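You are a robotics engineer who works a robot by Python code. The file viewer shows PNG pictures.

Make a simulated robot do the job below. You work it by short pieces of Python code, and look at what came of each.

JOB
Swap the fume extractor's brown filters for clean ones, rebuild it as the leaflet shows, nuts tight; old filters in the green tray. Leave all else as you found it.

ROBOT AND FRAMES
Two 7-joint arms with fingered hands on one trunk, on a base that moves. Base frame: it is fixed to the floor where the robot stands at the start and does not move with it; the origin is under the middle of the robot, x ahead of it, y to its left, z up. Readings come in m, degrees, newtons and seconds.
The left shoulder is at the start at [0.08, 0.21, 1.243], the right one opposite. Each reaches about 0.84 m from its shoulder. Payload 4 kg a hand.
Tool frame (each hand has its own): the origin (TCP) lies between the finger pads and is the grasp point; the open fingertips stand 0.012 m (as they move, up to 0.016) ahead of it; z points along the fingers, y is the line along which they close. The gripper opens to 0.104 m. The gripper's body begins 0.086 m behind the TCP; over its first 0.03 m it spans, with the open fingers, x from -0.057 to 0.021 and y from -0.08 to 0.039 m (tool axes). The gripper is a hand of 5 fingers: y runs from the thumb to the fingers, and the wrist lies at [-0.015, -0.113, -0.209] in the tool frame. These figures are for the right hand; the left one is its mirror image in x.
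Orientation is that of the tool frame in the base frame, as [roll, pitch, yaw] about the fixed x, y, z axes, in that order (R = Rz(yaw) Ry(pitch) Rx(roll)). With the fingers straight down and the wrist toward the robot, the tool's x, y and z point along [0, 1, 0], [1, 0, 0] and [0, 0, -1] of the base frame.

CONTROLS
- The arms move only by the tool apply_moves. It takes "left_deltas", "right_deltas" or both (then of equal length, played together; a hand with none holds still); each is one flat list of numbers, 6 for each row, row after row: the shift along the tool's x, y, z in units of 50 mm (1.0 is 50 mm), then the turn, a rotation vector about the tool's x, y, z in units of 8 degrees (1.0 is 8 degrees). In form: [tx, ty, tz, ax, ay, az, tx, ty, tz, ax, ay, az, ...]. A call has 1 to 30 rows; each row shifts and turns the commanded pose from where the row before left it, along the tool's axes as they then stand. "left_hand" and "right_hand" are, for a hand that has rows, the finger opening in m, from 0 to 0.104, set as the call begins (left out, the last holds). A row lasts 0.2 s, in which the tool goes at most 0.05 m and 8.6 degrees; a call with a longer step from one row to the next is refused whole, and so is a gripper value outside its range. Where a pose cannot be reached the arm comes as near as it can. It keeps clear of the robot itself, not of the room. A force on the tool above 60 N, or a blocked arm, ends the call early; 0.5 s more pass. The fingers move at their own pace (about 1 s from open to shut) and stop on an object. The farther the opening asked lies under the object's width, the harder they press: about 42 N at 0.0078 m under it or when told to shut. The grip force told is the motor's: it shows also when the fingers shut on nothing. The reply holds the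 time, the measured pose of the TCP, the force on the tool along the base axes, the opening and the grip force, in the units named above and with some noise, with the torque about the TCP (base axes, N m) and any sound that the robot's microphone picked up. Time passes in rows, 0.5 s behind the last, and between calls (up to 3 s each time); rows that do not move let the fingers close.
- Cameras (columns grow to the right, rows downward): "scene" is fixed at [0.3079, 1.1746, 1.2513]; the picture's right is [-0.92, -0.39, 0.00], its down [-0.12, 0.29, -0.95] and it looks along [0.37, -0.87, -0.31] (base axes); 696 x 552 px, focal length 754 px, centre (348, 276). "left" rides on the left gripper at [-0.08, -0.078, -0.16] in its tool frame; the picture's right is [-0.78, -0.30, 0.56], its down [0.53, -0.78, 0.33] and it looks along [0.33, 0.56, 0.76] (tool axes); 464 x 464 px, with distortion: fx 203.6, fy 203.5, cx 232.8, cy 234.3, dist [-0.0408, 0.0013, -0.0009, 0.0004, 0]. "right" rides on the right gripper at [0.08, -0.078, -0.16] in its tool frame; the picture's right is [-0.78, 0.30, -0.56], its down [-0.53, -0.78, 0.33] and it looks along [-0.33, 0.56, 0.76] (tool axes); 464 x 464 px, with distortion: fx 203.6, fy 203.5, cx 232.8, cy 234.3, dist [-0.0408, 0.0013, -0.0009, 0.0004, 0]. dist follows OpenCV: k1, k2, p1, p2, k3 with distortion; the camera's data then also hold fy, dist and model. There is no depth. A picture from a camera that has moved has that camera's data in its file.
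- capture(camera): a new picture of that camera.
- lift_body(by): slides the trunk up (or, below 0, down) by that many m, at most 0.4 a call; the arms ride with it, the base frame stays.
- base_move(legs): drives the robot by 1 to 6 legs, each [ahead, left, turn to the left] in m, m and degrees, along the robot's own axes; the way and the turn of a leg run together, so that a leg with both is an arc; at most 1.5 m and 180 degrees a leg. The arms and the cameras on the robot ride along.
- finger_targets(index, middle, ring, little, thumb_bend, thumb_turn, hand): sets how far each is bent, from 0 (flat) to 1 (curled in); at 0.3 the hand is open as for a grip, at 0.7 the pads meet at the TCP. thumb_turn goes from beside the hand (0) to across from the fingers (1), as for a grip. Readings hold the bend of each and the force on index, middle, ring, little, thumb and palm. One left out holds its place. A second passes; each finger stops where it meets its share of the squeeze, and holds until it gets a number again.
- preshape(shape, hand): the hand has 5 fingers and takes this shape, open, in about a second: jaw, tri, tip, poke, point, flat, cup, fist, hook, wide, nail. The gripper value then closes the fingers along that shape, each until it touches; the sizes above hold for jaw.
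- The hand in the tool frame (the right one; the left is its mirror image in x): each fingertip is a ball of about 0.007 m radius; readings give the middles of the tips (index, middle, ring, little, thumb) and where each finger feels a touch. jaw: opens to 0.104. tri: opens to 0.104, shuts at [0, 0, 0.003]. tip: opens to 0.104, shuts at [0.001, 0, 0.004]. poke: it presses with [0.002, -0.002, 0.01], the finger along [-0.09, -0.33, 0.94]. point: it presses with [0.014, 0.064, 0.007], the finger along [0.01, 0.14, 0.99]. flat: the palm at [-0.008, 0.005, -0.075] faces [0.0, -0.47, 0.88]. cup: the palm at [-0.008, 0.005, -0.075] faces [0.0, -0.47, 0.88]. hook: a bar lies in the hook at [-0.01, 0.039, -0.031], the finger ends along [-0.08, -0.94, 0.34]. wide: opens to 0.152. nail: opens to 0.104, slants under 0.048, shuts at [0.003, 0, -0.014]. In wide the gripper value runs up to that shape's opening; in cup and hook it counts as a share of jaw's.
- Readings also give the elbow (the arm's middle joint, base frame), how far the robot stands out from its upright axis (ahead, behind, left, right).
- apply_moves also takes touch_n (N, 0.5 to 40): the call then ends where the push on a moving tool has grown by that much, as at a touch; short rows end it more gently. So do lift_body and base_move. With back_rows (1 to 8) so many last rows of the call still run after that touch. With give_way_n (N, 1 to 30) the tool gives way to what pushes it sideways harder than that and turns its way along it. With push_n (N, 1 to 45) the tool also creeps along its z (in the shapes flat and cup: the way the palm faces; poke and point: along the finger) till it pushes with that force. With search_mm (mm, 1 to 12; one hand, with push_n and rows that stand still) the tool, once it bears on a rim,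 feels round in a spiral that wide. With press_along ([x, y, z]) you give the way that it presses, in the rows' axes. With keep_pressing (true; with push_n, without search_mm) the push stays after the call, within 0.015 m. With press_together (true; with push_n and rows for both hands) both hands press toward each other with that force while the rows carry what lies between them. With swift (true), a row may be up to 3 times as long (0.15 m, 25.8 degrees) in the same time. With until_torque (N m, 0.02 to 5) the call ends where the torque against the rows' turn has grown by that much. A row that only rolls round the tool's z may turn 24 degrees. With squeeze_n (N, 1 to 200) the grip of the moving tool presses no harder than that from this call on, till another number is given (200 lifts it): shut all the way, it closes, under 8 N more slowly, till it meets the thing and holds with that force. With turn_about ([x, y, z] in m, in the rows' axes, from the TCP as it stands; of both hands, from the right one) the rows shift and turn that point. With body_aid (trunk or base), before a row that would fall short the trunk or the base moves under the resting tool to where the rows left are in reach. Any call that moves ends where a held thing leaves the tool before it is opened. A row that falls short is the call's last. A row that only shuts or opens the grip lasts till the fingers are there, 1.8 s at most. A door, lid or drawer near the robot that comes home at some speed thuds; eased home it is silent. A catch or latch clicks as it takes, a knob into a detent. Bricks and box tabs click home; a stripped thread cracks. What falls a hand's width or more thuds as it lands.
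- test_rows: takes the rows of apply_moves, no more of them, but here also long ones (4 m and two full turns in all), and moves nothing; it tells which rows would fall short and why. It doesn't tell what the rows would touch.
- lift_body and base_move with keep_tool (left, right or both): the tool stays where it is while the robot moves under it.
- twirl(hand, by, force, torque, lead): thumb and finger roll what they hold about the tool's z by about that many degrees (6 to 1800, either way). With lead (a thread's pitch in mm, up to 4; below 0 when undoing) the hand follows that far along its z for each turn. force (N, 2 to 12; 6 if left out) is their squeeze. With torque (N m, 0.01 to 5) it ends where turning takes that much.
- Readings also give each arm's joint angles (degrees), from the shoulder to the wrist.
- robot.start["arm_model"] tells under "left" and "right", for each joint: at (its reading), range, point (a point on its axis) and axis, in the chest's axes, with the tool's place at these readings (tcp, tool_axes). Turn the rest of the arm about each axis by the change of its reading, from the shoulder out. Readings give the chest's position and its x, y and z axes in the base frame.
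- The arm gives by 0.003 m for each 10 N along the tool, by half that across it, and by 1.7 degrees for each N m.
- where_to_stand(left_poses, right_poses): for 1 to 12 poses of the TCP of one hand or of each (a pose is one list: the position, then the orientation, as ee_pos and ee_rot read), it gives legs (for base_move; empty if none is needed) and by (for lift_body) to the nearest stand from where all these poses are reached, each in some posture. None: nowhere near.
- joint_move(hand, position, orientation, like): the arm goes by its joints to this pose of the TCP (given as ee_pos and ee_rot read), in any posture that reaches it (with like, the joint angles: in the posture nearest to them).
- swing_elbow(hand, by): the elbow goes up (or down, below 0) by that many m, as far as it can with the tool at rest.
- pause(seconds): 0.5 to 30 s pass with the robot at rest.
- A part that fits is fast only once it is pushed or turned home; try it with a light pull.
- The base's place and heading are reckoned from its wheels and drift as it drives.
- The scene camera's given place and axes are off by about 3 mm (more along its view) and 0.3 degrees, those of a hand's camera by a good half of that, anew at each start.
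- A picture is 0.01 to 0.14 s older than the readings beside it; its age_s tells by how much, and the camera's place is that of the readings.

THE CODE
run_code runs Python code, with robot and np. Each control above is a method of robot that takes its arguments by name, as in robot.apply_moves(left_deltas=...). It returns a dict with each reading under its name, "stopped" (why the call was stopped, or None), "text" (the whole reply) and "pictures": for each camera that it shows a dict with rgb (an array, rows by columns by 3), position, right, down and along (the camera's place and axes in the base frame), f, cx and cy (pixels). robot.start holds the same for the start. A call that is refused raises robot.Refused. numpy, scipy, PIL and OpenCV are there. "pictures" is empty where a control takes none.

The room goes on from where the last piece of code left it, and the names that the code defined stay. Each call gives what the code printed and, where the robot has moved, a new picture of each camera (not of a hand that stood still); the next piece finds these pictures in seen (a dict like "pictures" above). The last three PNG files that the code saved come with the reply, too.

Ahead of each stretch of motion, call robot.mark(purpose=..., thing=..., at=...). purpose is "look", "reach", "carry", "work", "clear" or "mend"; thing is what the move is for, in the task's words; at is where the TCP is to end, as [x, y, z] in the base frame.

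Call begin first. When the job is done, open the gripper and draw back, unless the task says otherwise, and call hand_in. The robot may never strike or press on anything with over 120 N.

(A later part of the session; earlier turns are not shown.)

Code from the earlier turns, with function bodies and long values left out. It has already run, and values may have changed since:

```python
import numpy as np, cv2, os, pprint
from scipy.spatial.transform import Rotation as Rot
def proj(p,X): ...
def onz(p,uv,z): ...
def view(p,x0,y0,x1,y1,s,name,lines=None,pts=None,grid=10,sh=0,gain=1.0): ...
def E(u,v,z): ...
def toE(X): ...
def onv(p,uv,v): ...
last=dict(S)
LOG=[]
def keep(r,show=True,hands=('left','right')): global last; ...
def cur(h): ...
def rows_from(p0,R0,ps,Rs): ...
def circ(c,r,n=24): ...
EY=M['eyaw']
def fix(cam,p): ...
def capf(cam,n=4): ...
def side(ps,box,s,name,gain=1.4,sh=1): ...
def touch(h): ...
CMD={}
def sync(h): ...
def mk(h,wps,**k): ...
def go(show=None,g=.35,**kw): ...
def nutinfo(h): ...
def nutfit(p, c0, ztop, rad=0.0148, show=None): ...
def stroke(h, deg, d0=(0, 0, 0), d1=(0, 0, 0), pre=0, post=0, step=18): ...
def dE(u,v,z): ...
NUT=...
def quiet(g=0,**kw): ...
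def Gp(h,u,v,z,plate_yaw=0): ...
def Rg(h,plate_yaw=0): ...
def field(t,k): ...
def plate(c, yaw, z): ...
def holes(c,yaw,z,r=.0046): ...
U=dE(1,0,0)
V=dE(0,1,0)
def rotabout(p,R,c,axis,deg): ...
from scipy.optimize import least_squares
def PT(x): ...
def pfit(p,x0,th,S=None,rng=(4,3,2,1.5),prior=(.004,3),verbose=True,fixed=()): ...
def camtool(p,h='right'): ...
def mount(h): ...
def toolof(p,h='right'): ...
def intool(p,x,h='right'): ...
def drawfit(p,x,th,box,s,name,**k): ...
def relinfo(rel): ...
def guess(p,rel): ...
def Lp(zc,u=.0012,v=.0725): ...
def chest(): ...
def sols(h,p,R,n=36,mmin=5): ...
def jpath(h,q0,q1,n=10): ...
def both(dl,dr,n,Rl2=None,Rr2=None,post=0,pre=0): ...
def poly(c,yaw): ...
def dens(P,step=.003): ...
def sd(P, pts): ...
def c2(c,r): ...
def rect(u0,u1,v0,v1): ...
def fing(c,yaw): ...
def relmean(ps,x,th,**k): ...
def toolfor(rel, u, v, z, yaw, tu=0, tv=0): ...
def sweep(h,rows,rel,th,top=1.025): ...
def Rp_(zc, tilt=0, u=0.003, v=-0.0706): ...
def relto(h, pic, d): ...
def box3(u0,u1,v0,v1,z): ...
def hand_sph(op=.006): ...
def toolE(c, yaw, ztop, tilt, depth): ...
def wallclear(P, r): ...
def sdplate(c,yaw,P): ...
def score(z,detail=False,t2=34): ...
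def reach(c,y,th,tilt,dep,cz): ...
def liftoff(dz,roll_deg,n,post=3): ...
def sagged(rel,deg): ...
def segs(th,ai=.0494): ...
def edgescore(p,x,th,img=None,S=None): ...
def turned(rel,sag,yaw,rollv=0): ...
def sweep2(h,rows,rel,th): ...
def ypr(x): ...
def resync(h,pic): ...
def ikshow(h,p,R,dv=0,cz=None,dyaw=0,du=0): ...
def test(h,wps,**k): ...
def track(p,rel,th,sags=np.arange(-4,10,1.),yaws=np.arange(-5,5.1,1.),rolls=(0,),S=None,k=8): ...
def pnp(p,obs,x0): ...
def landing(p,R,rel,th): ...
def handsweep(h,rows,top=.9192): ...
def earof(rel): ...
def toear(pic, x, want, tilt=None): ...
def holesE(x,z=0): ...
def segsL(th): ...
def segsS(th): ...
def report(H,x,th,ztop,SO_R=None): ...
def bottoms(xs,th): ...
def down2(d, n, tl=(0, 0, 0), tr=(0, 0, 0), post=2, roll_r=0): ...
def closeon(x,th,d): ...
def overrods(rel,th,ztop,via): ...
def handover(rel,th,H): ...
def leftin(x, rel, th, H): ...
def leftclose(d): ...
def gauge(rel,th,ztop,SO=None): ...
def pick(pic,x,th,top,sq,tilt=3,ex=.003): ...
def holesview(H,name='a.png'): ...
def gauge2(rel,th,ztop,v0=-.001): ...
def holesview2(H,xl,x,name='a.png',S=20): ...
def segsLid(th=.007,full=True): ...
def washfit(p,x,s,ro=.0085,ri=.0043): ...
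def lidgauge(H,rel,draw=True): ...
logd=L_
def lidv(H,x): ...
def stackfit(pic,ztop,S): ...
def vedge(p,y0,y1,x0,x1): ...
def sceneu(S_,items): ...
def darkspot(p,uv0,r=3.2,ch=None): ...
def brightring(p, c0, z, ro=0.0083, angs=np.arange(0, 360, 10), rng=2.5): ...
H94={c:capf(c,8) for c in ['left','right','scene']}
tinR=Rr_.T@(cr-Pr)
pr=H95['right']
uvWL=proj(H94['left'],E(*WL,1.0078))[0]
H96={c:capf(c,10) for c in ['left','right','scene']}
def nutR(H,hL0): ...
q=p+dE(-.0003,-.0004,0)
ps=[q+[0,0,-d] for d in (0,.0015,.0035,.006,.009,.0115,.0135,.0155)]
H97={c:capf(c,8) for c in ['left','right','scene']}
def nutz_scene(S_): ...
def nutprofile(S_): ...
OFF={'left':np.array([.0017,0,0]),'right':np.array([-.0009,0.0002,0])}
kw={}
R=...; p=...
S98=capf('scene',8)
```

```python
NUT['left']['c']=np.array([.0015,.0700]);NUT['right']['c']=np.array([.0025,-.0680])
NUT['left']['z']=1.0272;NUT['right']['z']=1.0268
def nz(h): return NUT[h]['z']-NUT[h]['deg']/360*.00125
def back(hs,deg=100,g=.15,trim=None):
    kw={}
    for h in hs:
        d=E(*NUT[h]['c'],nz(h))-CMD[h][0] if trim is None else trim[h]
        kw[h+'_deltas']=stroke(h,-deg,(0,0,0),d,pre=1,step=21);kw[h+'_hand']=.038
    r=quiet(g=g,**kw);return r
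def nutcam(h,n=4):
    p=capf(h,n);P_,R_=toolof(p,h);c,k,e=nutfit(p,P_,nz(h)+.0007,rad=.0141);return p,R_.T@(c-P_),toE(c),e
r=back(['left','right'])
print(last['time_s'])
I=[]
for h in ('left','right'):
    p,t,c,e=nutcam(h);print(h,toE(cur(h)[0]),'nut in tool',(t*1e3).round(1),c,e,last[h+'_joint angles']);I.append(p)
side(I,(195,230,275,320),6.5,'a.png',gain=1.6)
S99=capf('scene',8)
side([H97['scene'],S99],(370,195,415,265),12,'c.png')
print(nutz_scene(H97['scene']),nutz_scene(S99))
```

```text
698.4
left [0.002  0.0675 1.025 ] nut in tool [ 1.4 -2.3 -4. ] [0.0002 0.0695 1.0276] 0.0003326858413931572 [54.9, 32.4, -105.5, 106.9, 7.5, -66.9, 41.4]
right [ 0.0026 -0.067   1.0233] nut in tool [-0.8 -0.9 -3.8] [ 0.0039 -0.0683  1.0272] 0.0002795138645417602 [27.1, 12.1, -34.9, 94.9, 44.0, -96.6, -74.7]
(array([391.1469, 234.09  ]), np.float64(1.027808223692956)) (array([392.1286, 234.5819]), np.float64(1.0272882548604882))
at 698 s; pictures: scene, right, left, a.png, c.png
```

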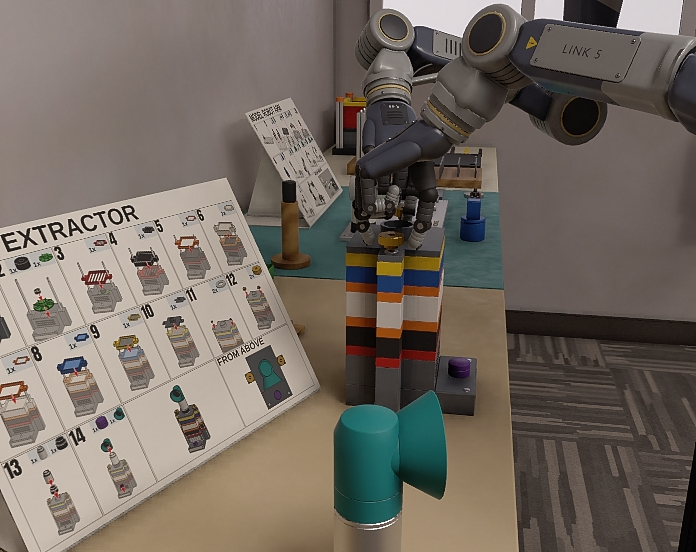

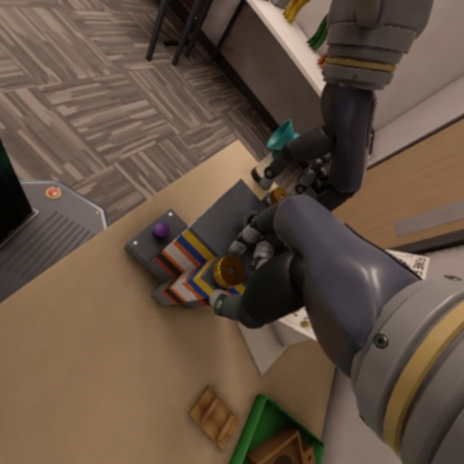

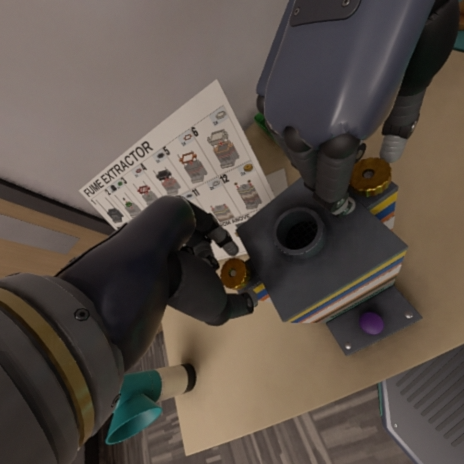

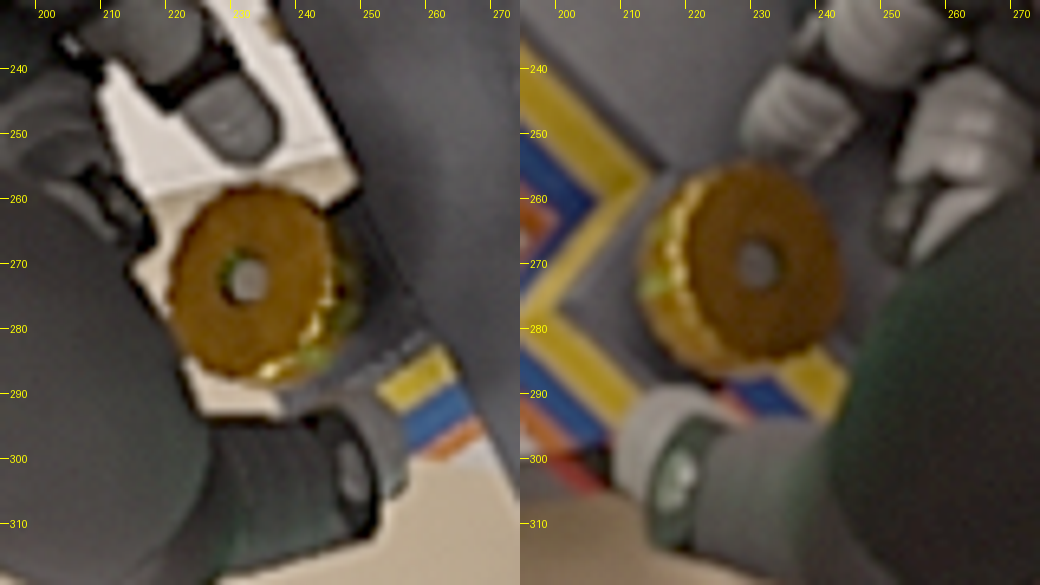

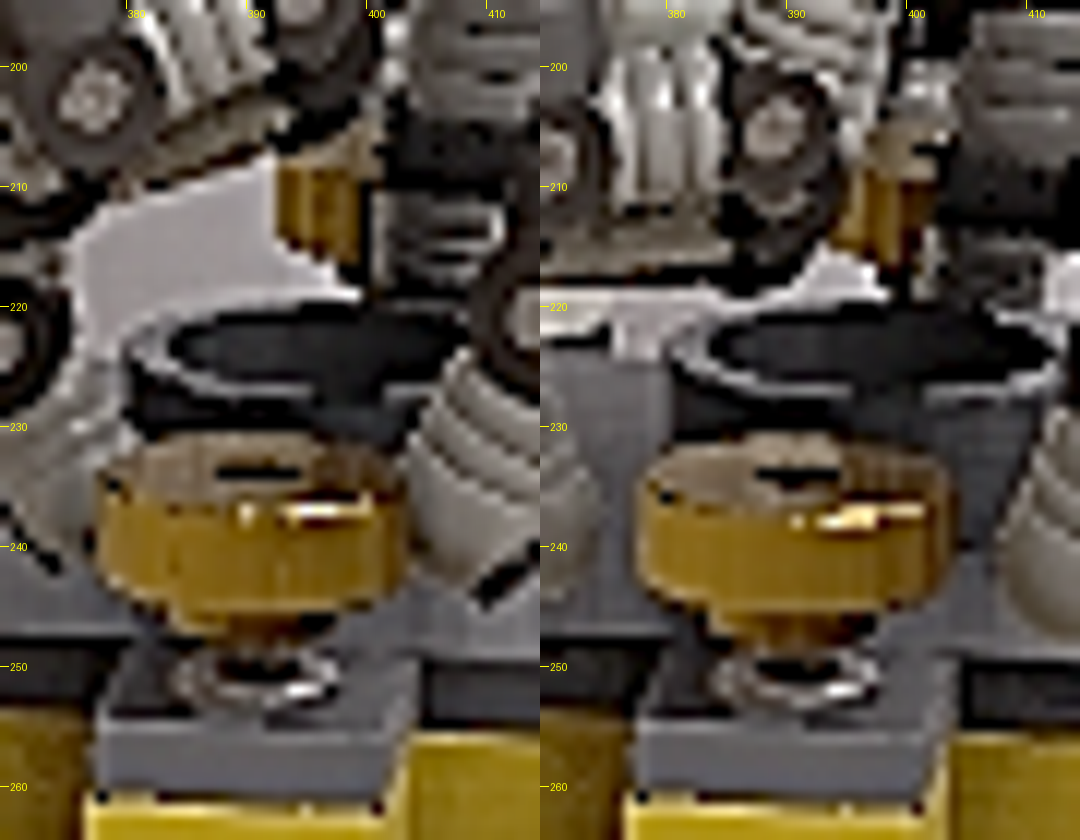

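```python
def fwd(hs,trim,deg=100,d1=None,sq=10,pre=2,**k):
    kw={}
    for h in hs:
        p,R=CMD[h];t=list(np.array(trim[h])/.05)+[0.,0.,0.]
        CMD[h]=(p+R@np.array(trim[h]),R)
        rows=t+stroke(h,deg,(0,0,0),np.array([0,0,-deg/360*.00125])+(0 if d1 is None else d1[h]),pre=pre);CMD[h]=(p,R)
        kw[h+'_deltas']=[float(a) for a in rows];kw[h+'_hand']=0.
    r=quiet(g=0,squeeze_n=sq,**kw,**k)
    for h in hs:
        NUT[h]['deg']+=deg;y=np.radians(EY);F_=np.array(last[h+'_contact_force'])
        print(' t',last['time_s'],h,'deg',NUT[h]['deg'],'E',toE(cur(h)[0]),'F',np.round([F_@U,F_@V,F_[2]],1),'Tz',last[h+'_ft_torque'][2],'ff',np.array(last[h+'_finger forces'])[[0,4]],touch(h)[len(h)+8:])
    return r
robot.mark(purpose='work',thing='both nuts',at=[float(a) for a in CMD['right'][0]])
r=fwd(['left','right'],{'left':(.0012,-.0012,-.0026),'right':(-.0006,0,-.0026)})
r=back(['left','right'],g=0,trim={'left':np.zeros(3),'right':np.zeros(3)})
print(last['time_s'])
I=[]
for h in ('left','right'):
    p,t,c,e=nutcam(h);print(h,toE(cur(h)[0]),'nut in tool',(t*1e3).round(1),c,e,last[h+'_joint angles']);I.append(p)
side(I,(195,230,275,320),6.5,'a.png',gain=1.6)
S100=capf('scene',8)
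side([H97['scene'],S100],(370,195,415,265),12,'c.png')
print(nutz_scene(S100))
```

```text
t 701.0 left deg 200 E [-0.0001  0.0696  1.0268] F [-7.6  3.4  0.2] Tz 0.05 ff [ 8.9 12.6] [[0.0011, 0.0134, 0.0036], -, -, -, [-0.0015, -0.0147, 0.0027]]
 t 701.0 right deg 200 E [ 0.0018 -0.0671  1.0257] F [ 1.9 -1.7 -0.3] Tz 0.04 ff [9.4 7.7] [[-0.0001, 0.015, 0.0043], -, -, -, [-0.0014, -0.0137, 0.0031]]
705.2
left [0.0004 0.068  1.0282] nut in tool [ 0.2 -0.9  0.4] [0.0006 0.0687 1.0272] 0.00018077393200898565 [54.6, 34.3, -106.1, 107.7, 8.3, -67.2, 43.3]
right [ 0.0024 -0.0681  1.0256] nut in tool [ 0.   0.6 -1.8] [ 0.0019 -0.0683  1.0268] 0.0002065837103659876 [27.7, 12.6, -35.6, 95.1, 44.6, -97.3, -74.4]
(array([391.3139, 233.6993]), np.float64(1.028273185074214))
at 705 s; pictures: scene, left, a.png, c.png
```

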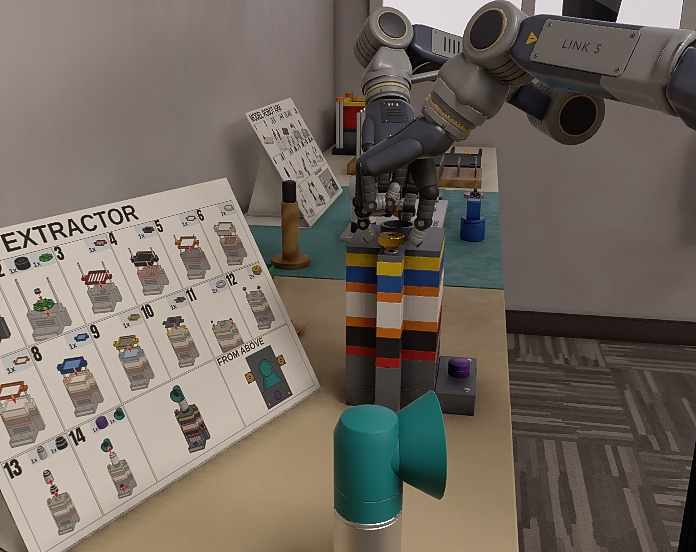

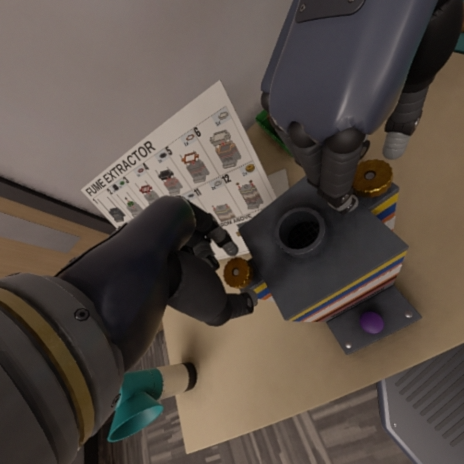

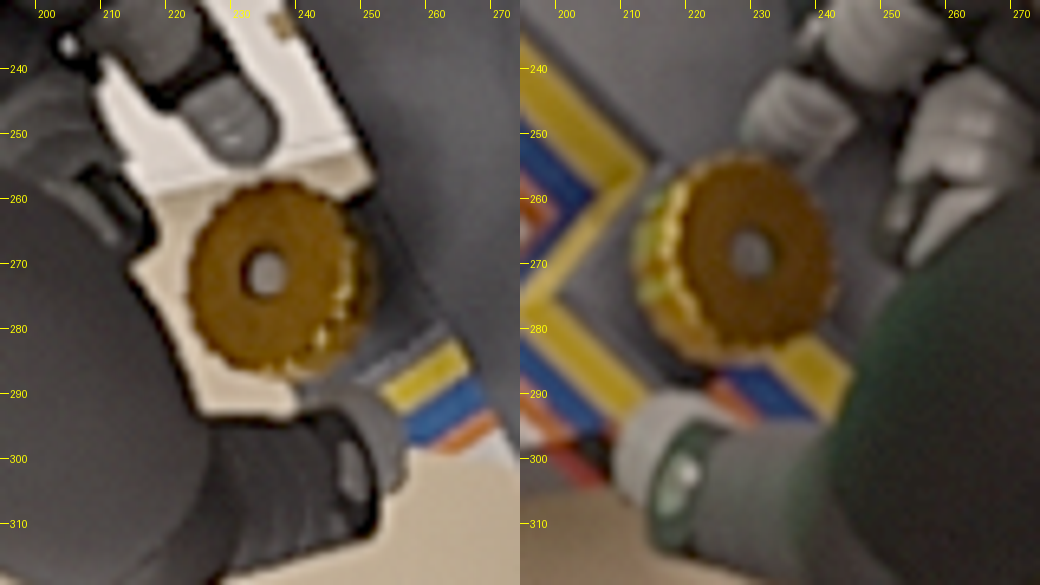

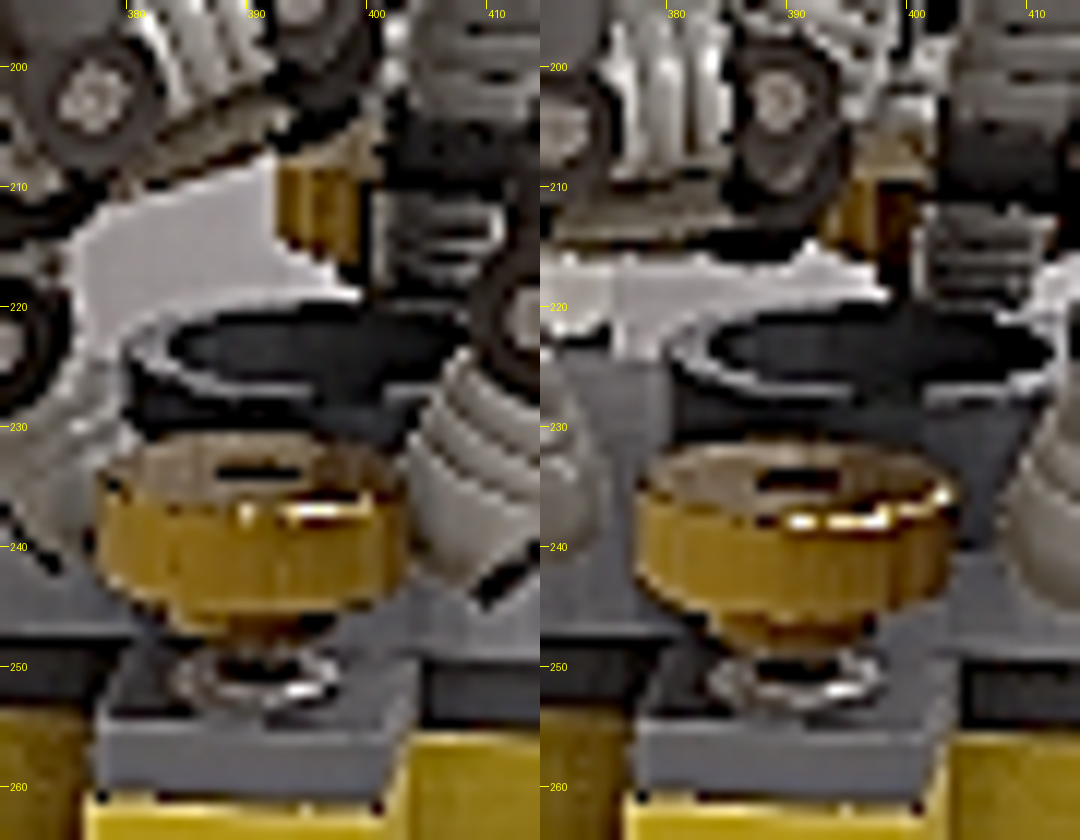

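```python
D1={'left':dE(-.0015,.0008,0),'right':dE(.0003,-.0003,0)}
def fwd(hs,trim,deg=100,sq=10,pre=2,post=0,**k):
    kw={}
    for h in hs:
        p,R=CMD[h];t=list(np.array(trim[h])/.05)+[0.,0.,0.]
        CMD[h]=(p+R@np.array(trim[h]),R)
        rows=t+stroke(h,deg,.3*D1[h],np.array([0,0,-deg/360*.00125])+.7*D1[h],pre=pre,post=post);CMD[h]=(p,R)
        kw[h+'_deltas']=[float(a) for a in rows];kw[h+'_hand']=0.
    r=quiet(g=0,squeeze_n=sq,**kw,**k);out={}
    for h in hs:
        NUT[h]['deg']+=deg;F_=np.array(last[h+'_contact_force']);out[h]=(F_,last[h+'_ft_torque'][2])
        print(' t',last['time_s'],h,'deg',NUT[h]['deg'],'E',toE(cur(h)[0]),'F',np.round([F_@U,F_@V,F_[2]],1),'Tz',last[h+'_ft_torque'][2],'ff',np.array(last[h+'_finger forces'])[[0,4]],'w',last[h+'_gripper_width'])
    return r,out
TR={'left':np.array([0,0,.0008]),'right':np.array([0,.0005,-.0003])}
def cycle(hs,**k):
    global PICS
    r,out=fwd(hs,TR,**k)
    if r['stopped']: return 'stopped',out
    r=back(hs,g=0,trim={h:-D1[h] for h in hs});PICS={}
    for h in hs:
        F_=out[h][0].copy();F_[2]=0;D1[h]=D1[h]+np.clip(F_*.00012,-.0005,.0005)
        p,t,c,e=nutcam(h);PICS[h]=p;d=(t-np.array([.0003 if h=='left' else -.0003,-.0005,-.001]))*.5;d[np.abs(d)<.0003]=0;TR[h]=np.clip(d,-.001,.001)
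        print('      ',h,'nut in tool',(t*1e3).round(1),'q',np.round(last[h+'_joint angles']).astype(int).tolist())
    return r['stopped'],out
for i in range(4):
    st,out=cycle(['left','right'])
    if st or max(o[1] for o in out.values())>.13: break
S101=capf('scene',8)
side([H97['scene'],S101],(370,195,415,265),12,'c.png')
side([H97['left'],PICS['left']],(345,150,400,205),9,'d.png',gain=1.5)
```

```text
t 708.4 left deg 300 E [-0.0023  0.0703  1.0268] F [-3.3  4.8  0.9] Tz 0.04 ff [ 6.5 10.5] w 0.025
 t 708.4 right deg 300 E [ 0.0033 -0.0667  1.0256] F [-0.3 -0.3  0.2] Tz 0.01 ff [9.1 9.1] w 0.0232
       left nut in tool [ 0.4 -1.5 -1.6] q [54, 35, -106, 108, 8, -67, 44]
       right nut in tool [-0.9  0.6 -2.1] q [26, 12, -34, 95, 44, -97, -75]
 t 715.3 left deg 400 E [-0.0021  0.0711  1.0258] F [-3.7  2.6  2.2] Tz 0.01 ff [ 7.1 10.2] w 0.0242
 t 715.3 right deg 400 E [ 0.0016 -0.0668  1.0271] F [-1.1 -2.9  0. ] Tz 0.04 ff [7.2 9.8] w 0.0248
       left nut in tool [-0.   1.3 -0.7] q [54, 35, -107, 108, 8, -67, 44]
       right nut in tool [-1.6 -1.4  0.4] q [26, 12, -34, 95, 44, -97, -74]
 t 721.4 left deg 500 E [-0.0016  0.0706  1.0257] F [-2.   2.7  0.4] Tz 0.05 ff [7.  9.9] w 0.0249
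 t 721.4 right deg 500 E [ 0.0027 -0.0677  1.0267] F [-1.4 -2.5  0. ] Tz -0.01 ff [7.9 9.5] w 0.0254
       left nut in tool [ 0.3 -1.2 -0.8] q [54, 35, -107, 108, 8, -67, 44]
       right nut in tool [-0.3  0.2 -0.5] q [25, 12, -32, 95, 44, -97, -75]
 t 727.5 left deg 600 E [-0.0021  0.0709  1.0254] F [-0.4  3.4  1.6] Tz 0.05 ff [6.4 9.9] w 0.0261
 t 727.5 right deg 600 E [ 0.0026 -0.0679  1.0242] F [-1.9 -1.7  0.1] Tz 0.04 ff [ 7.7 10.2] w 0.0248
       left nut in tool [-0.  -0.4 -1. ] q [54, 35, -107, 107, 8, -67, 45]
       right nut in tool [-1.1  0.8  0. ] q [24, 12, -32, 95, 43, -98, -75]
at 731 s; pictures: scene, c.png, d.png
```

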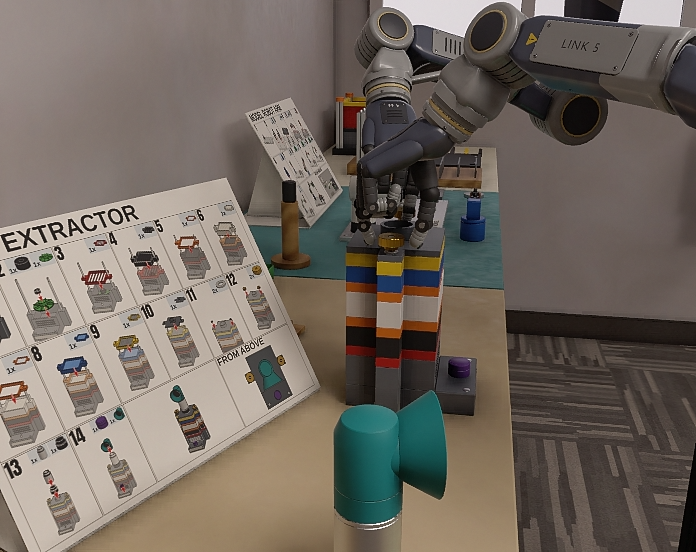

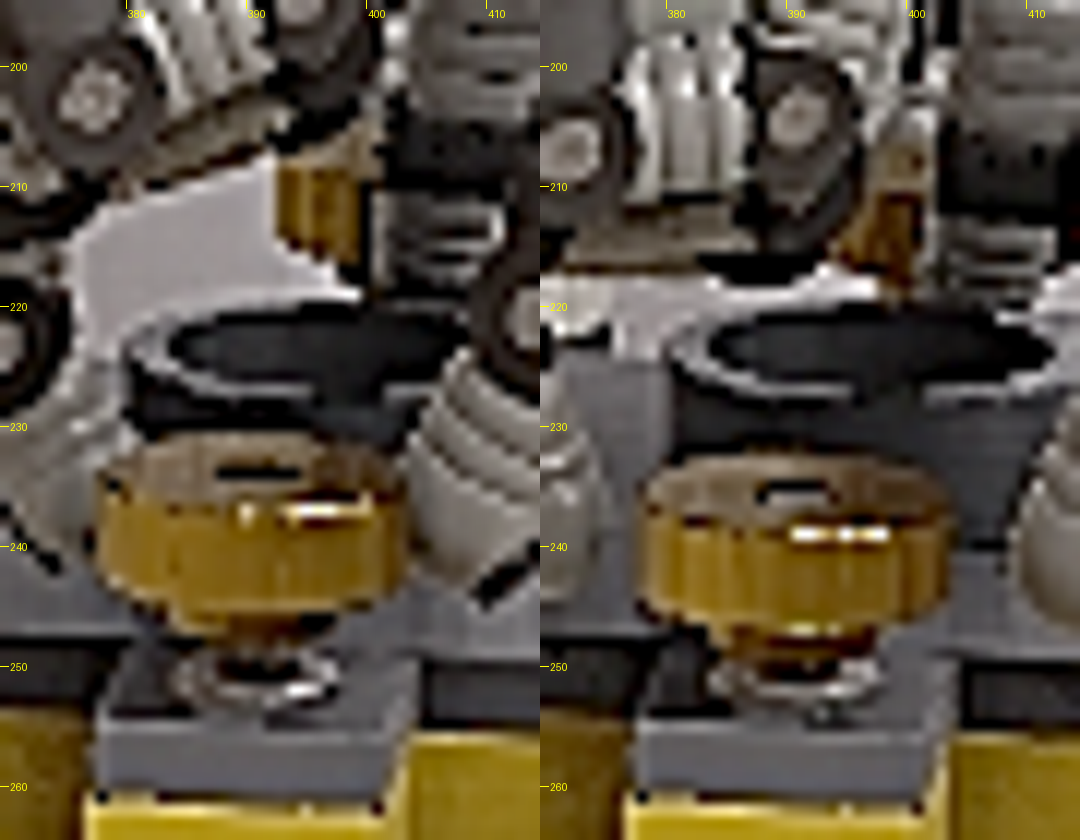

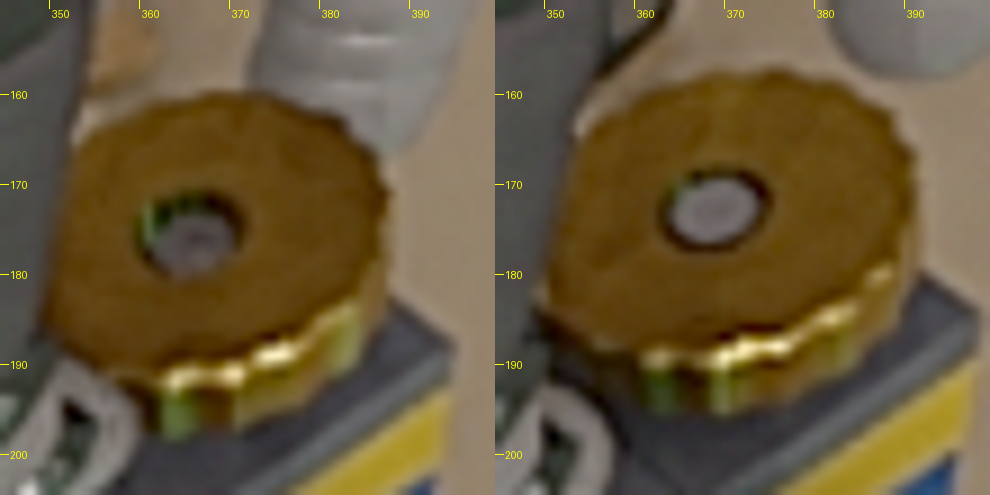

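```python
for i in range(7):
    st,out=cycle(['left','right'])
    if st or max(o[1] for o in out.values())>.12: break
S102=capf('scene',8)
side([S101,S102],(370,195,415,265),12,'c.png')
side([H97['left'],PICS['left']],(345,150,400,205),9,'d.png',gain=1.5)
```

```text
t 734.1 left deg 700 E [-0.0021  0.0724  1.0256] F [-1.3  0.2  0. ] Tz 0.02 ff [8.6 9.2] w 0.0247
 t 734.1 right deg 700 E [ 0.0031 -0.0673  1.0245] F [-2.7 -2.  -0.6] Tz 0.03 ff [6.9 8.9] w 0.0255
       left nut in tool [ 0.1 -0.6 -0.2] q [54, 33, -106, 107, 8, -67, 43]
       right nut in tool [-1.4 -0.3  0. ] q [23, 12, -30, 94, 43, -97, -75]
 t 740.5 left deg 800 E [-0.0029  0.0713  1.0253] F [-2.4  1.1  0.9] Tz 0.03 ff [8.5 9.3] w 0.0236
 t 740.5 right deg 800 E [ 0.0026 -0.0712  1.0224] F [-2.3 -4.3  0.5] Tz 0.01 ff [ 8.2 11.5] w 0.0224
       left nut in tool [ 0.5 -1.1 -1.7] q [54, 34, -106, 107, 8, -67, 43]
       right nut in tool [ 0.1 -1.1 -1.5] q [22, 12, -30, 95, 43, -97, -75]
 t 747.8 left deg 900 E [-0.003   0.0717  1.0247] F [-0.8  0.9 -0.1] Tz 0.03 ff [7.3 9.5] w 0.0236
 t 747.8 right deg 900 E [ 0.0032 -0.0704  1.0233] F [-0.9 -3.4  0.8] Tz 0.08 ff [ 7.8 10.1] w 0.0233
       left nut in tool [ 0.1 -1.6 -1.4] q [55, 34, -107, 107, 7, -67, 44]
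       right nut in tool [-0.7  0.4 -1.3] q [22, 12, -28, 94, 43, -98, -76]
 t 754.2 left deg 1000 E [-0.0032  0.0716  1.0238] F [-2.2  0.3 -0.1] Tz 0.02 ff [8.  8.9] w 0.0237
 t 754.2 right deg 1000 E [ 0.0022 -0.0691  1.0223] F [-0.7 -1.8 -1.1] Tz 0.07 ff [9.  9.1] w 0.0237
       left nut in tool [ 1.3 -0.1 -0.7] q [55, 35, -107, 108, 8, -67, 44]
       right nut in tool [ 0.7  0.1 -2.6] q [21, 12, -28, 94, 43, -98, -76]
 t 760.6 left deg 1100 E [-0.0011  0.0717  1.0241] F [-3.5  1.8  0.2] Tz 0.03 ff [7.8 9.6] w 0.025
 t 760.6 right deg 1100 E [ 0.0024 -0.0685  1.023 ] F [ 1.4 -1.8  0.3] Tz 0.05 ff [10.1  8.9] w 0.0217
       left nut in tool [-0.4 -0.1 -1.1] q [55, 34, -107, 107, 8, -66, 44]
       right nut in tool [-1.4 -0.6 -0. ] q [20, 12, -27, 95, 42, -98, -76]
 t 767.1 left deg 1200 E [-0.0029  0.0722  1.0249] F [1.2 1.1 0.7] Tz 0.03 ff [6.2 8.5] w 0.0253
 t 767.1 right deg 1200 E [ 0.0042 -0.0699  1.0214] F [-0.3 -3.1  0.9] Tz 0.02 ff [ 8.6 10. ] w 0.0216
       left nut in tool [-0.5 -0.3 -0.7] q [55, 35, -107, 107, 8, -67, 44]
       right nut in tool [-0.3 -0.5  0. ] q [19, 12, -25, 94, 42, -98, -76]
 t 773.4 left deg 1300 E [-0.0016  0.072   1.0227] F [-0.1  3.8  0.8] Tz 0.0 ff [ 6.3 10.1] w 0.0249
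 t 773.4 right deg 1300 E [ 0.0039 -0.0698  1.0228] F [-0.  -2.3  0.4] Tz 0.01 ff [ 9.4 10.6] w 0.0224
       left nut in tool [ 2.  -0.8 -0.9] q [54, 35, -107, 107, 8, -67, 45]
       right nut in tool [-0.4  0.1  0.1] q [17, 11, -24, 94, 42, -98, -76]
at 777 s; pictures: scene, right, c.png, d.png
```

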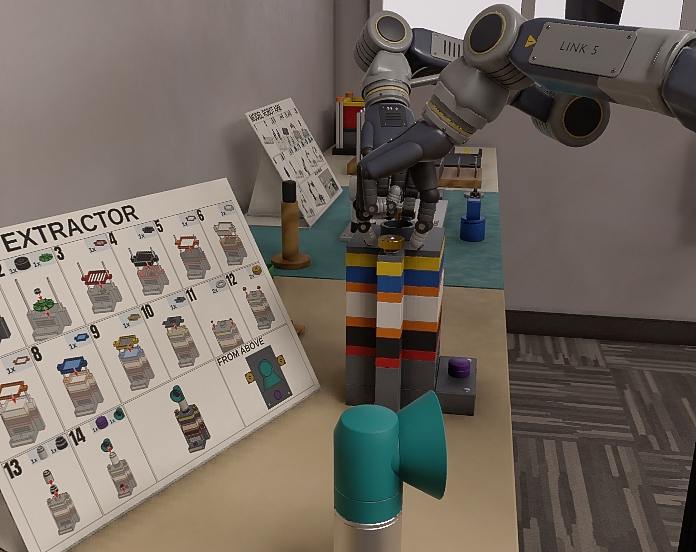

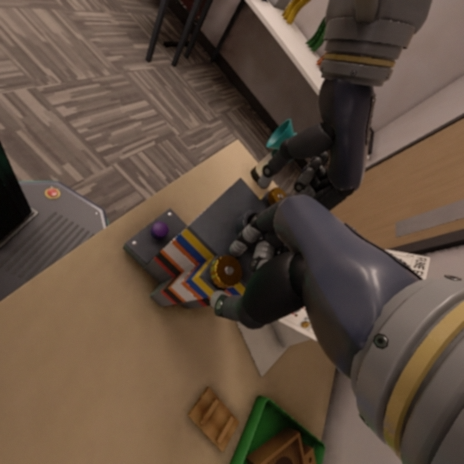

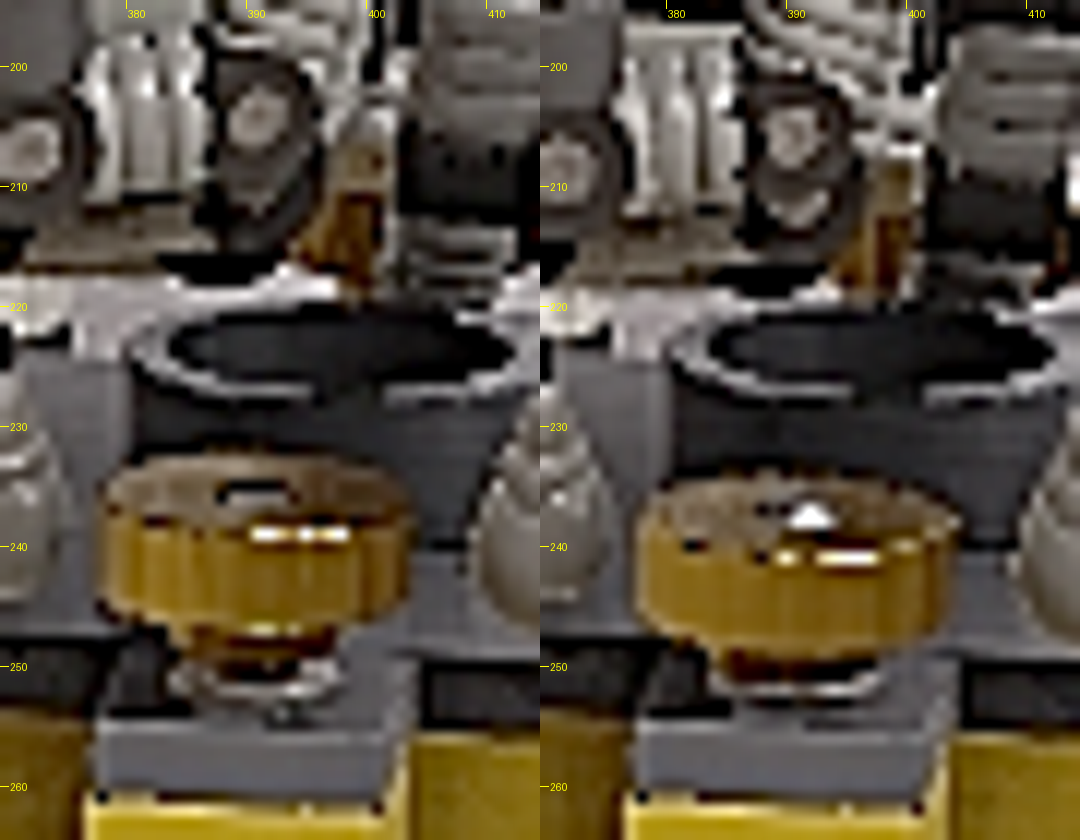

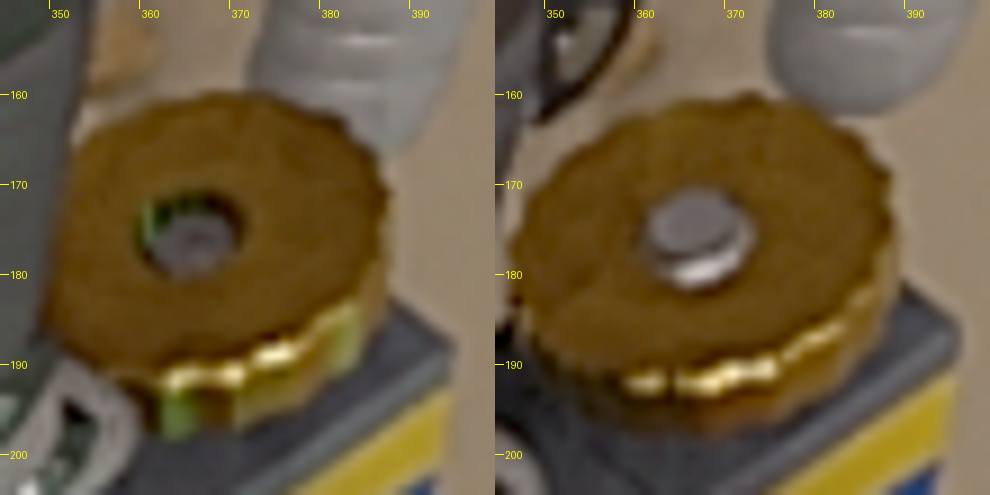

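```python
known=('time_s','left_','right_','trunk travel','robot x','stands out','chest ','left joints','right joints')
for i in range(0,30):
    if not LOG[i]: continue
    d=logd(i);o=[l for l in LOG[i].split('\n') if not l.startswith(known)]
    print(i,d.get('time_s'),'L',d.get('left_ft_torque'),d.get('left_grasp_force'),'R',d.get('right_ft_torque'),d.get('right_grasp_force'),o)
```

```text
0 2.9 L [0.04, 0.03, -0.02] 0.0 R [-0.01, -0.02, -0.03] 0.0 []
1 8.0 L [0.0, -0.01, 0.01] 0.0 R [-0.01, 0.02, -0.01] 0.1 []
2 15.6 L [0.02, 0.0, 0.01] 0.1 R [0.03, 0.03, 0.01] 0.1 []
3 19.1 L [-0.03, 0.0, -0.01] 0.0 R [-0.01, -0.01, -0.04] 0.1 []
4 20.0 L [0.01, 0.06, 0.0] 0.1 R [0.01, 0.02, 0.02] 0.1 []
5 24.7 L [0.0, 0.01, -0.04] 0.1 R [-0.02, -0.02, 0.03] 0.0 []
6 26.5 L [0.02, 0.02, -0.01] 0.0 R [0.03, 0.02, 0.01] 0.1 []
7 32.4 L [-0.05, -0.02, -0.01] 0.0 R [0.02, 0.02, -0.02] 0.0 ['fingers rolled: -10.0', 'strokes: 1']
8 75.5 L [-0.01, -0.01, 0.01] 0.1 R [0.01, 0.0, 0.0] 8.3 ['heard: pop', 'fingers rolled: -230.0', 'strokes: 5', 'stopped: it has come off its thread and is still held']
9 76.6 L [0.01, 0.03, 0.0] 0.1 R [0.03, -0.05, -0.06] 42.2 ["stopped in row 3 (right hand): the force on the tool changed by as much as was asked; the commanded pose now lies on the row's line, as far along as the tool got"]
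10 78.4 L [-0.01, 0.02, -0.02] 0.0 R [0.02, -0.04, -0.01] 0.0 ['stopped in row 7 (right hand): the held thing left the tool; the commanded pose is now the measured one']
11 80.4 L [-0.02, 0.02, 0.02] 0.1 R [0.02, 0.01, 0.02] 0.1 []
12 81.3 L [0.0, 0.0, 0.05] 0.1 R [0.0, 0.05, -0.02] 0.1 []
13 85.4 L [0.0, -0.02, 0.03] 0.1 R [-0.04, 0.04, -0.03] 0.1 []
14 86.5 L [0.01, 0.01, 0.02] 0.1 R [0.01, -0.03, 0.01] 0.0 []
15 88.2 L [-0.04, 0.02, 0.05] 10.3 R [0.01, 0.01, -0.01] 0.0 []
16 90.8 L [-0.02, 0.02, 0.03] 13.9 R [-0.01, -0.01, -0.06] 0.0 []
17 96.3 L [0.01, 0.01, -0.01] 13.9 R [-0.02, 0.02, 0.0] 0.1 []
18 98.4 L [-0.02, 0.0, 0.0] 13.8 R [-0.03, 0.02, 0.04] 0.2 ["stopped in row 7 (left hand): the force on the tool changed by as much as was asked; the commanded pose now lies on the row's line, as far along as the tool got"]
19 103.0 L [-0.01, -0.02, -0.02] 0.0 R [0.01, 0.0, 0.0] 0.1 []
20 103.9 L [-0.01, -0.01, 0.01] 0.0 R [0.0, 0.0, 0.05] 0.0 []
21 105.6 L [0.01, 0.0, 0.02] 0.1 R [0.01, -0.01, 0.01] 0.0 []
22 176.0 L [0.02, -0.01, 0.0] 0.2 R [-0.02, 0.03, 0.07] 0.0 ['fingers rolled: -360.0', 'strokes: 7']
23 243.6 L [-0.01, -0.03, -0.01] 0.0 R [-0.02, -0.02, -0.01] 0.1 ['fingers rolled: -411.0', 'strokes: 6']
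24 246.1 L [-0.02, -0.01, -0.01] 0.0 R [0.03, -0.01, 0.02] 0.1 []
25 249.0 L [0.0, -0.01, 0.04] 8.6 R [0.03, 0.02, 0.04] 4.0 []
26 260.6 L [0.03, -0.02, -0.01] 9.3 R [0.0, -0.01, -0.02] 9.2 []
27 265.0 L [-0.03, 0.01, 0.0] 0.1 R [0.01, 0.05, 0.02] 0.1 []
28 268.5 L [0.03, -0.05, -0.01] 9.0 R [0.0, 0.0, -0.07] 8.9 []
29 272.2 L [0.03, 0.01, -0.01] 0.0 R [0.0, -0.03, -0.04] 0.1 []
at 777 s; pictures: none, as the robot has not moved
```

```python
for i in range(4):
    st,out=cycle(['left','right'],until_torque=.14,sq=12)
    if st or max(o[1] for o in out.values())>.12: break
for h in ('left','right'): print(h,last[h+'_ee_rot'],last[h+'_ft_torque'],touch(h))
```

```text
t 780.7 left deg 1400 E [-0.0032  0.0732  1.0238] F [-0.2  1.  -0.2] Tz 0.03 ff [ 9.8 10.7] w 0.0228
 t 780.7 right deg 1400 E [ 0.0034 -0.0707  1.0197] F [-0.  -4.2 -0.7] Tz 0.0 ff [ 9.1 11. ] w 0.0233
       left nut in tool [-0.7  0.4 -1. ] q [55, 35, -107, 107, 8, -66, 44]
       right nut in tool [ 0.1 -1.1 -2.2] q [17, 11, -23, 94, 42, -98, -76]
 t 788.8 left deg 1500 E [-0.0016  0.0708  1.0233] F [ 1.9 -3.2 -0.7] Tz 0.04 ff [12.3  9.7] w 0.0199
 t 788.8 right deg 1500 E [ 0.0044 -0.069   1.021 ] F [ 2.6  4.5 -0.6] Tz 0.08 ff [13.  9.] w 0.0197
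       left nut in tool [-0.3  0.2 -0.9] q [54, 36, -107, 108, 8, -67, 45]
       right nut in tool [-0.4 -0.3 -1.6] q [14, 11, -20, 94, 41, -98, -77]
   > stopped in row 10 (right hand): the torque grew by the amount asked; the commanded pose is now the measured one
 t 797.4 left deg 1600 E [-0.0119  0.0693  1.0209] F [-8.9 -0.2  1. ] Tz 0.02 ff [7.5 6.2] w 0.0075
 t 797.4 right deg 1600 E [ 0.0023 -0.0668  1.0209] F [1.8 0.9 0.7] Tz 0.15 ff [16.1 12.8] w 0.0159
left [179.2, 0.7, -2.1] [0.02, 0.02, 0.02] left_touch: [[-0.0005, 0.0016, 0.0017], -, -, -, [-0.0006, -0.0085, 0.004]]
right [179.6, 0.0, 108.1] [0.0, 0.0, 0.15] right_touch: [[0.0011, 0.0131, 0.0045], -, -, -, [-0.002, -0.015, 0.0018]]
at 797 s; pictures: scene, right, left
```

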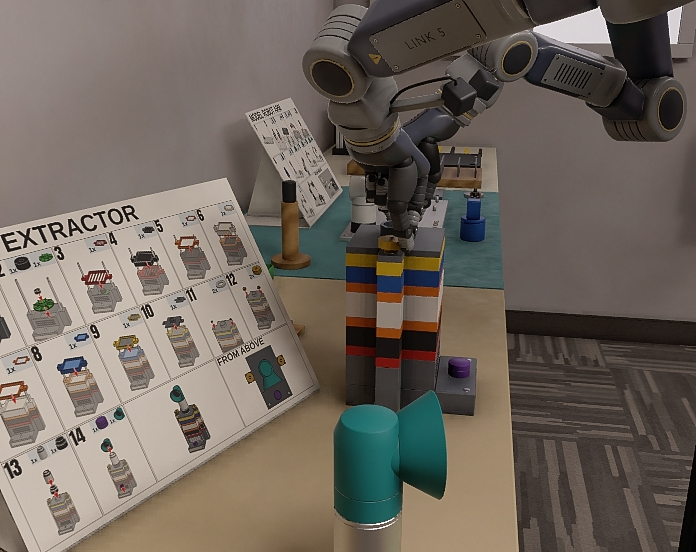

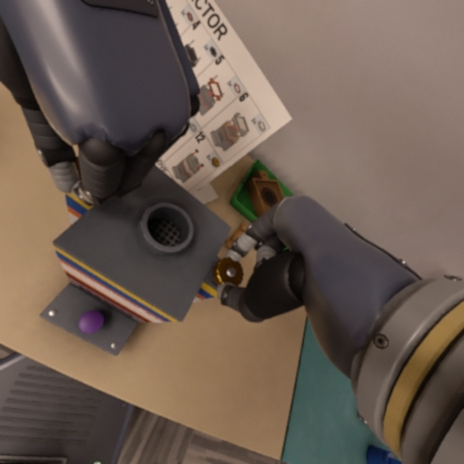

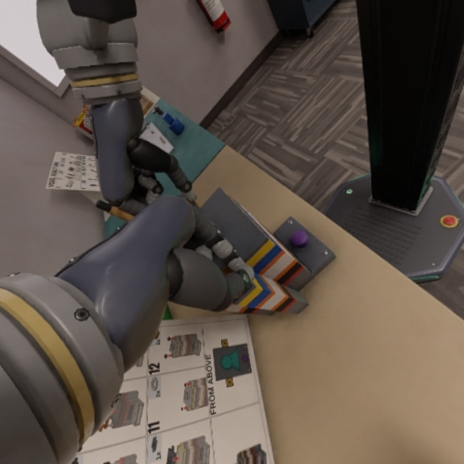

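```python
sync('left');sync('right')
TOP={'left':E(.0012,.0695,1.0400),'right':E(.0025,-.0680,1.0395)}
kw={}
for h in ('left','right'):
    d=TOP[h]-CMD[h][0];kw[h+'_deltas']=stroke(h,-90,np.array([0,0,d[2]]),np.r_[d[:2],0],pre=3,step=19);kw[h+'_hand']=.046
print(robot.test_rows(**{k:v for k,v in kw.items() if 'deltas' in k})['text'].split('\n')[0])
robot.mark(purpose='reach',thing='both nuts, three-finger grip to tighten',at=[float(a) for a in TOP['right']-[0,0,.018]])
r=go(**kw,g=.2)
H103={c:capf(c,10) for c in ['left','right','scene']}
S0=fix('scene',robot.start['pictures']['scene'])
side([S0,H103['scene']],(370,200,425,270),10,'c.png')
side([H103['left'],H103['right']],(185,230,285,320),5.5,'a.png',gain=1.6)
```

```text
every row is in reach
t 802.0 stopped: None
  left E [0.006  0.0685 1.0411] rot [-179.7, 0.7, 88.3] F [0.2, 0.3, -0.1] T [-0.01, 0.01, 0.0] w 0.0464 g 0.1
     q [50.9, 46.0, -105.7, 107.8, 22.1, -61.1, 39.3] elbow [-0.2885  0.3468  1.2247] ff [0.0, 0.0, 0.0, 0.1, 0.0, 0.0]
  right E [ 0.0026 -0.0702  1.0392] rot [-179.9, 0.6, -161.5] F [0.8, -0.3, 0.3] T [0.03, 0.0, -0.01] w 0.0466 g 0.2
     q [14.6, 8.2, -18.9, 101.3, 38.7, -96.7, -68.2] elbow [-0.2356 -0.2772  1.1315] ff [0.1, 0.0, 0.1, 0.0, 0.0, 0.0]
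  > left joints allow a turn about the tool's z of: [200.0, -80.0]
  > right joints allow a turn about the tool's z of: [140.0, -170.0]
  > stops so far: 1, the hardest at 72 N
    left measured-commanded mm [ 4.8392 -0.9988  1.1   ] deg [ 0.09 -0.4   0.4 ]
    right measured-commanded mm [ 0.1495 -2.2497 -0.3   ] deg [-0.03 -0.22  0.4 ]
at 802 s; pictures: scene, right, left, c.png, a.png
```

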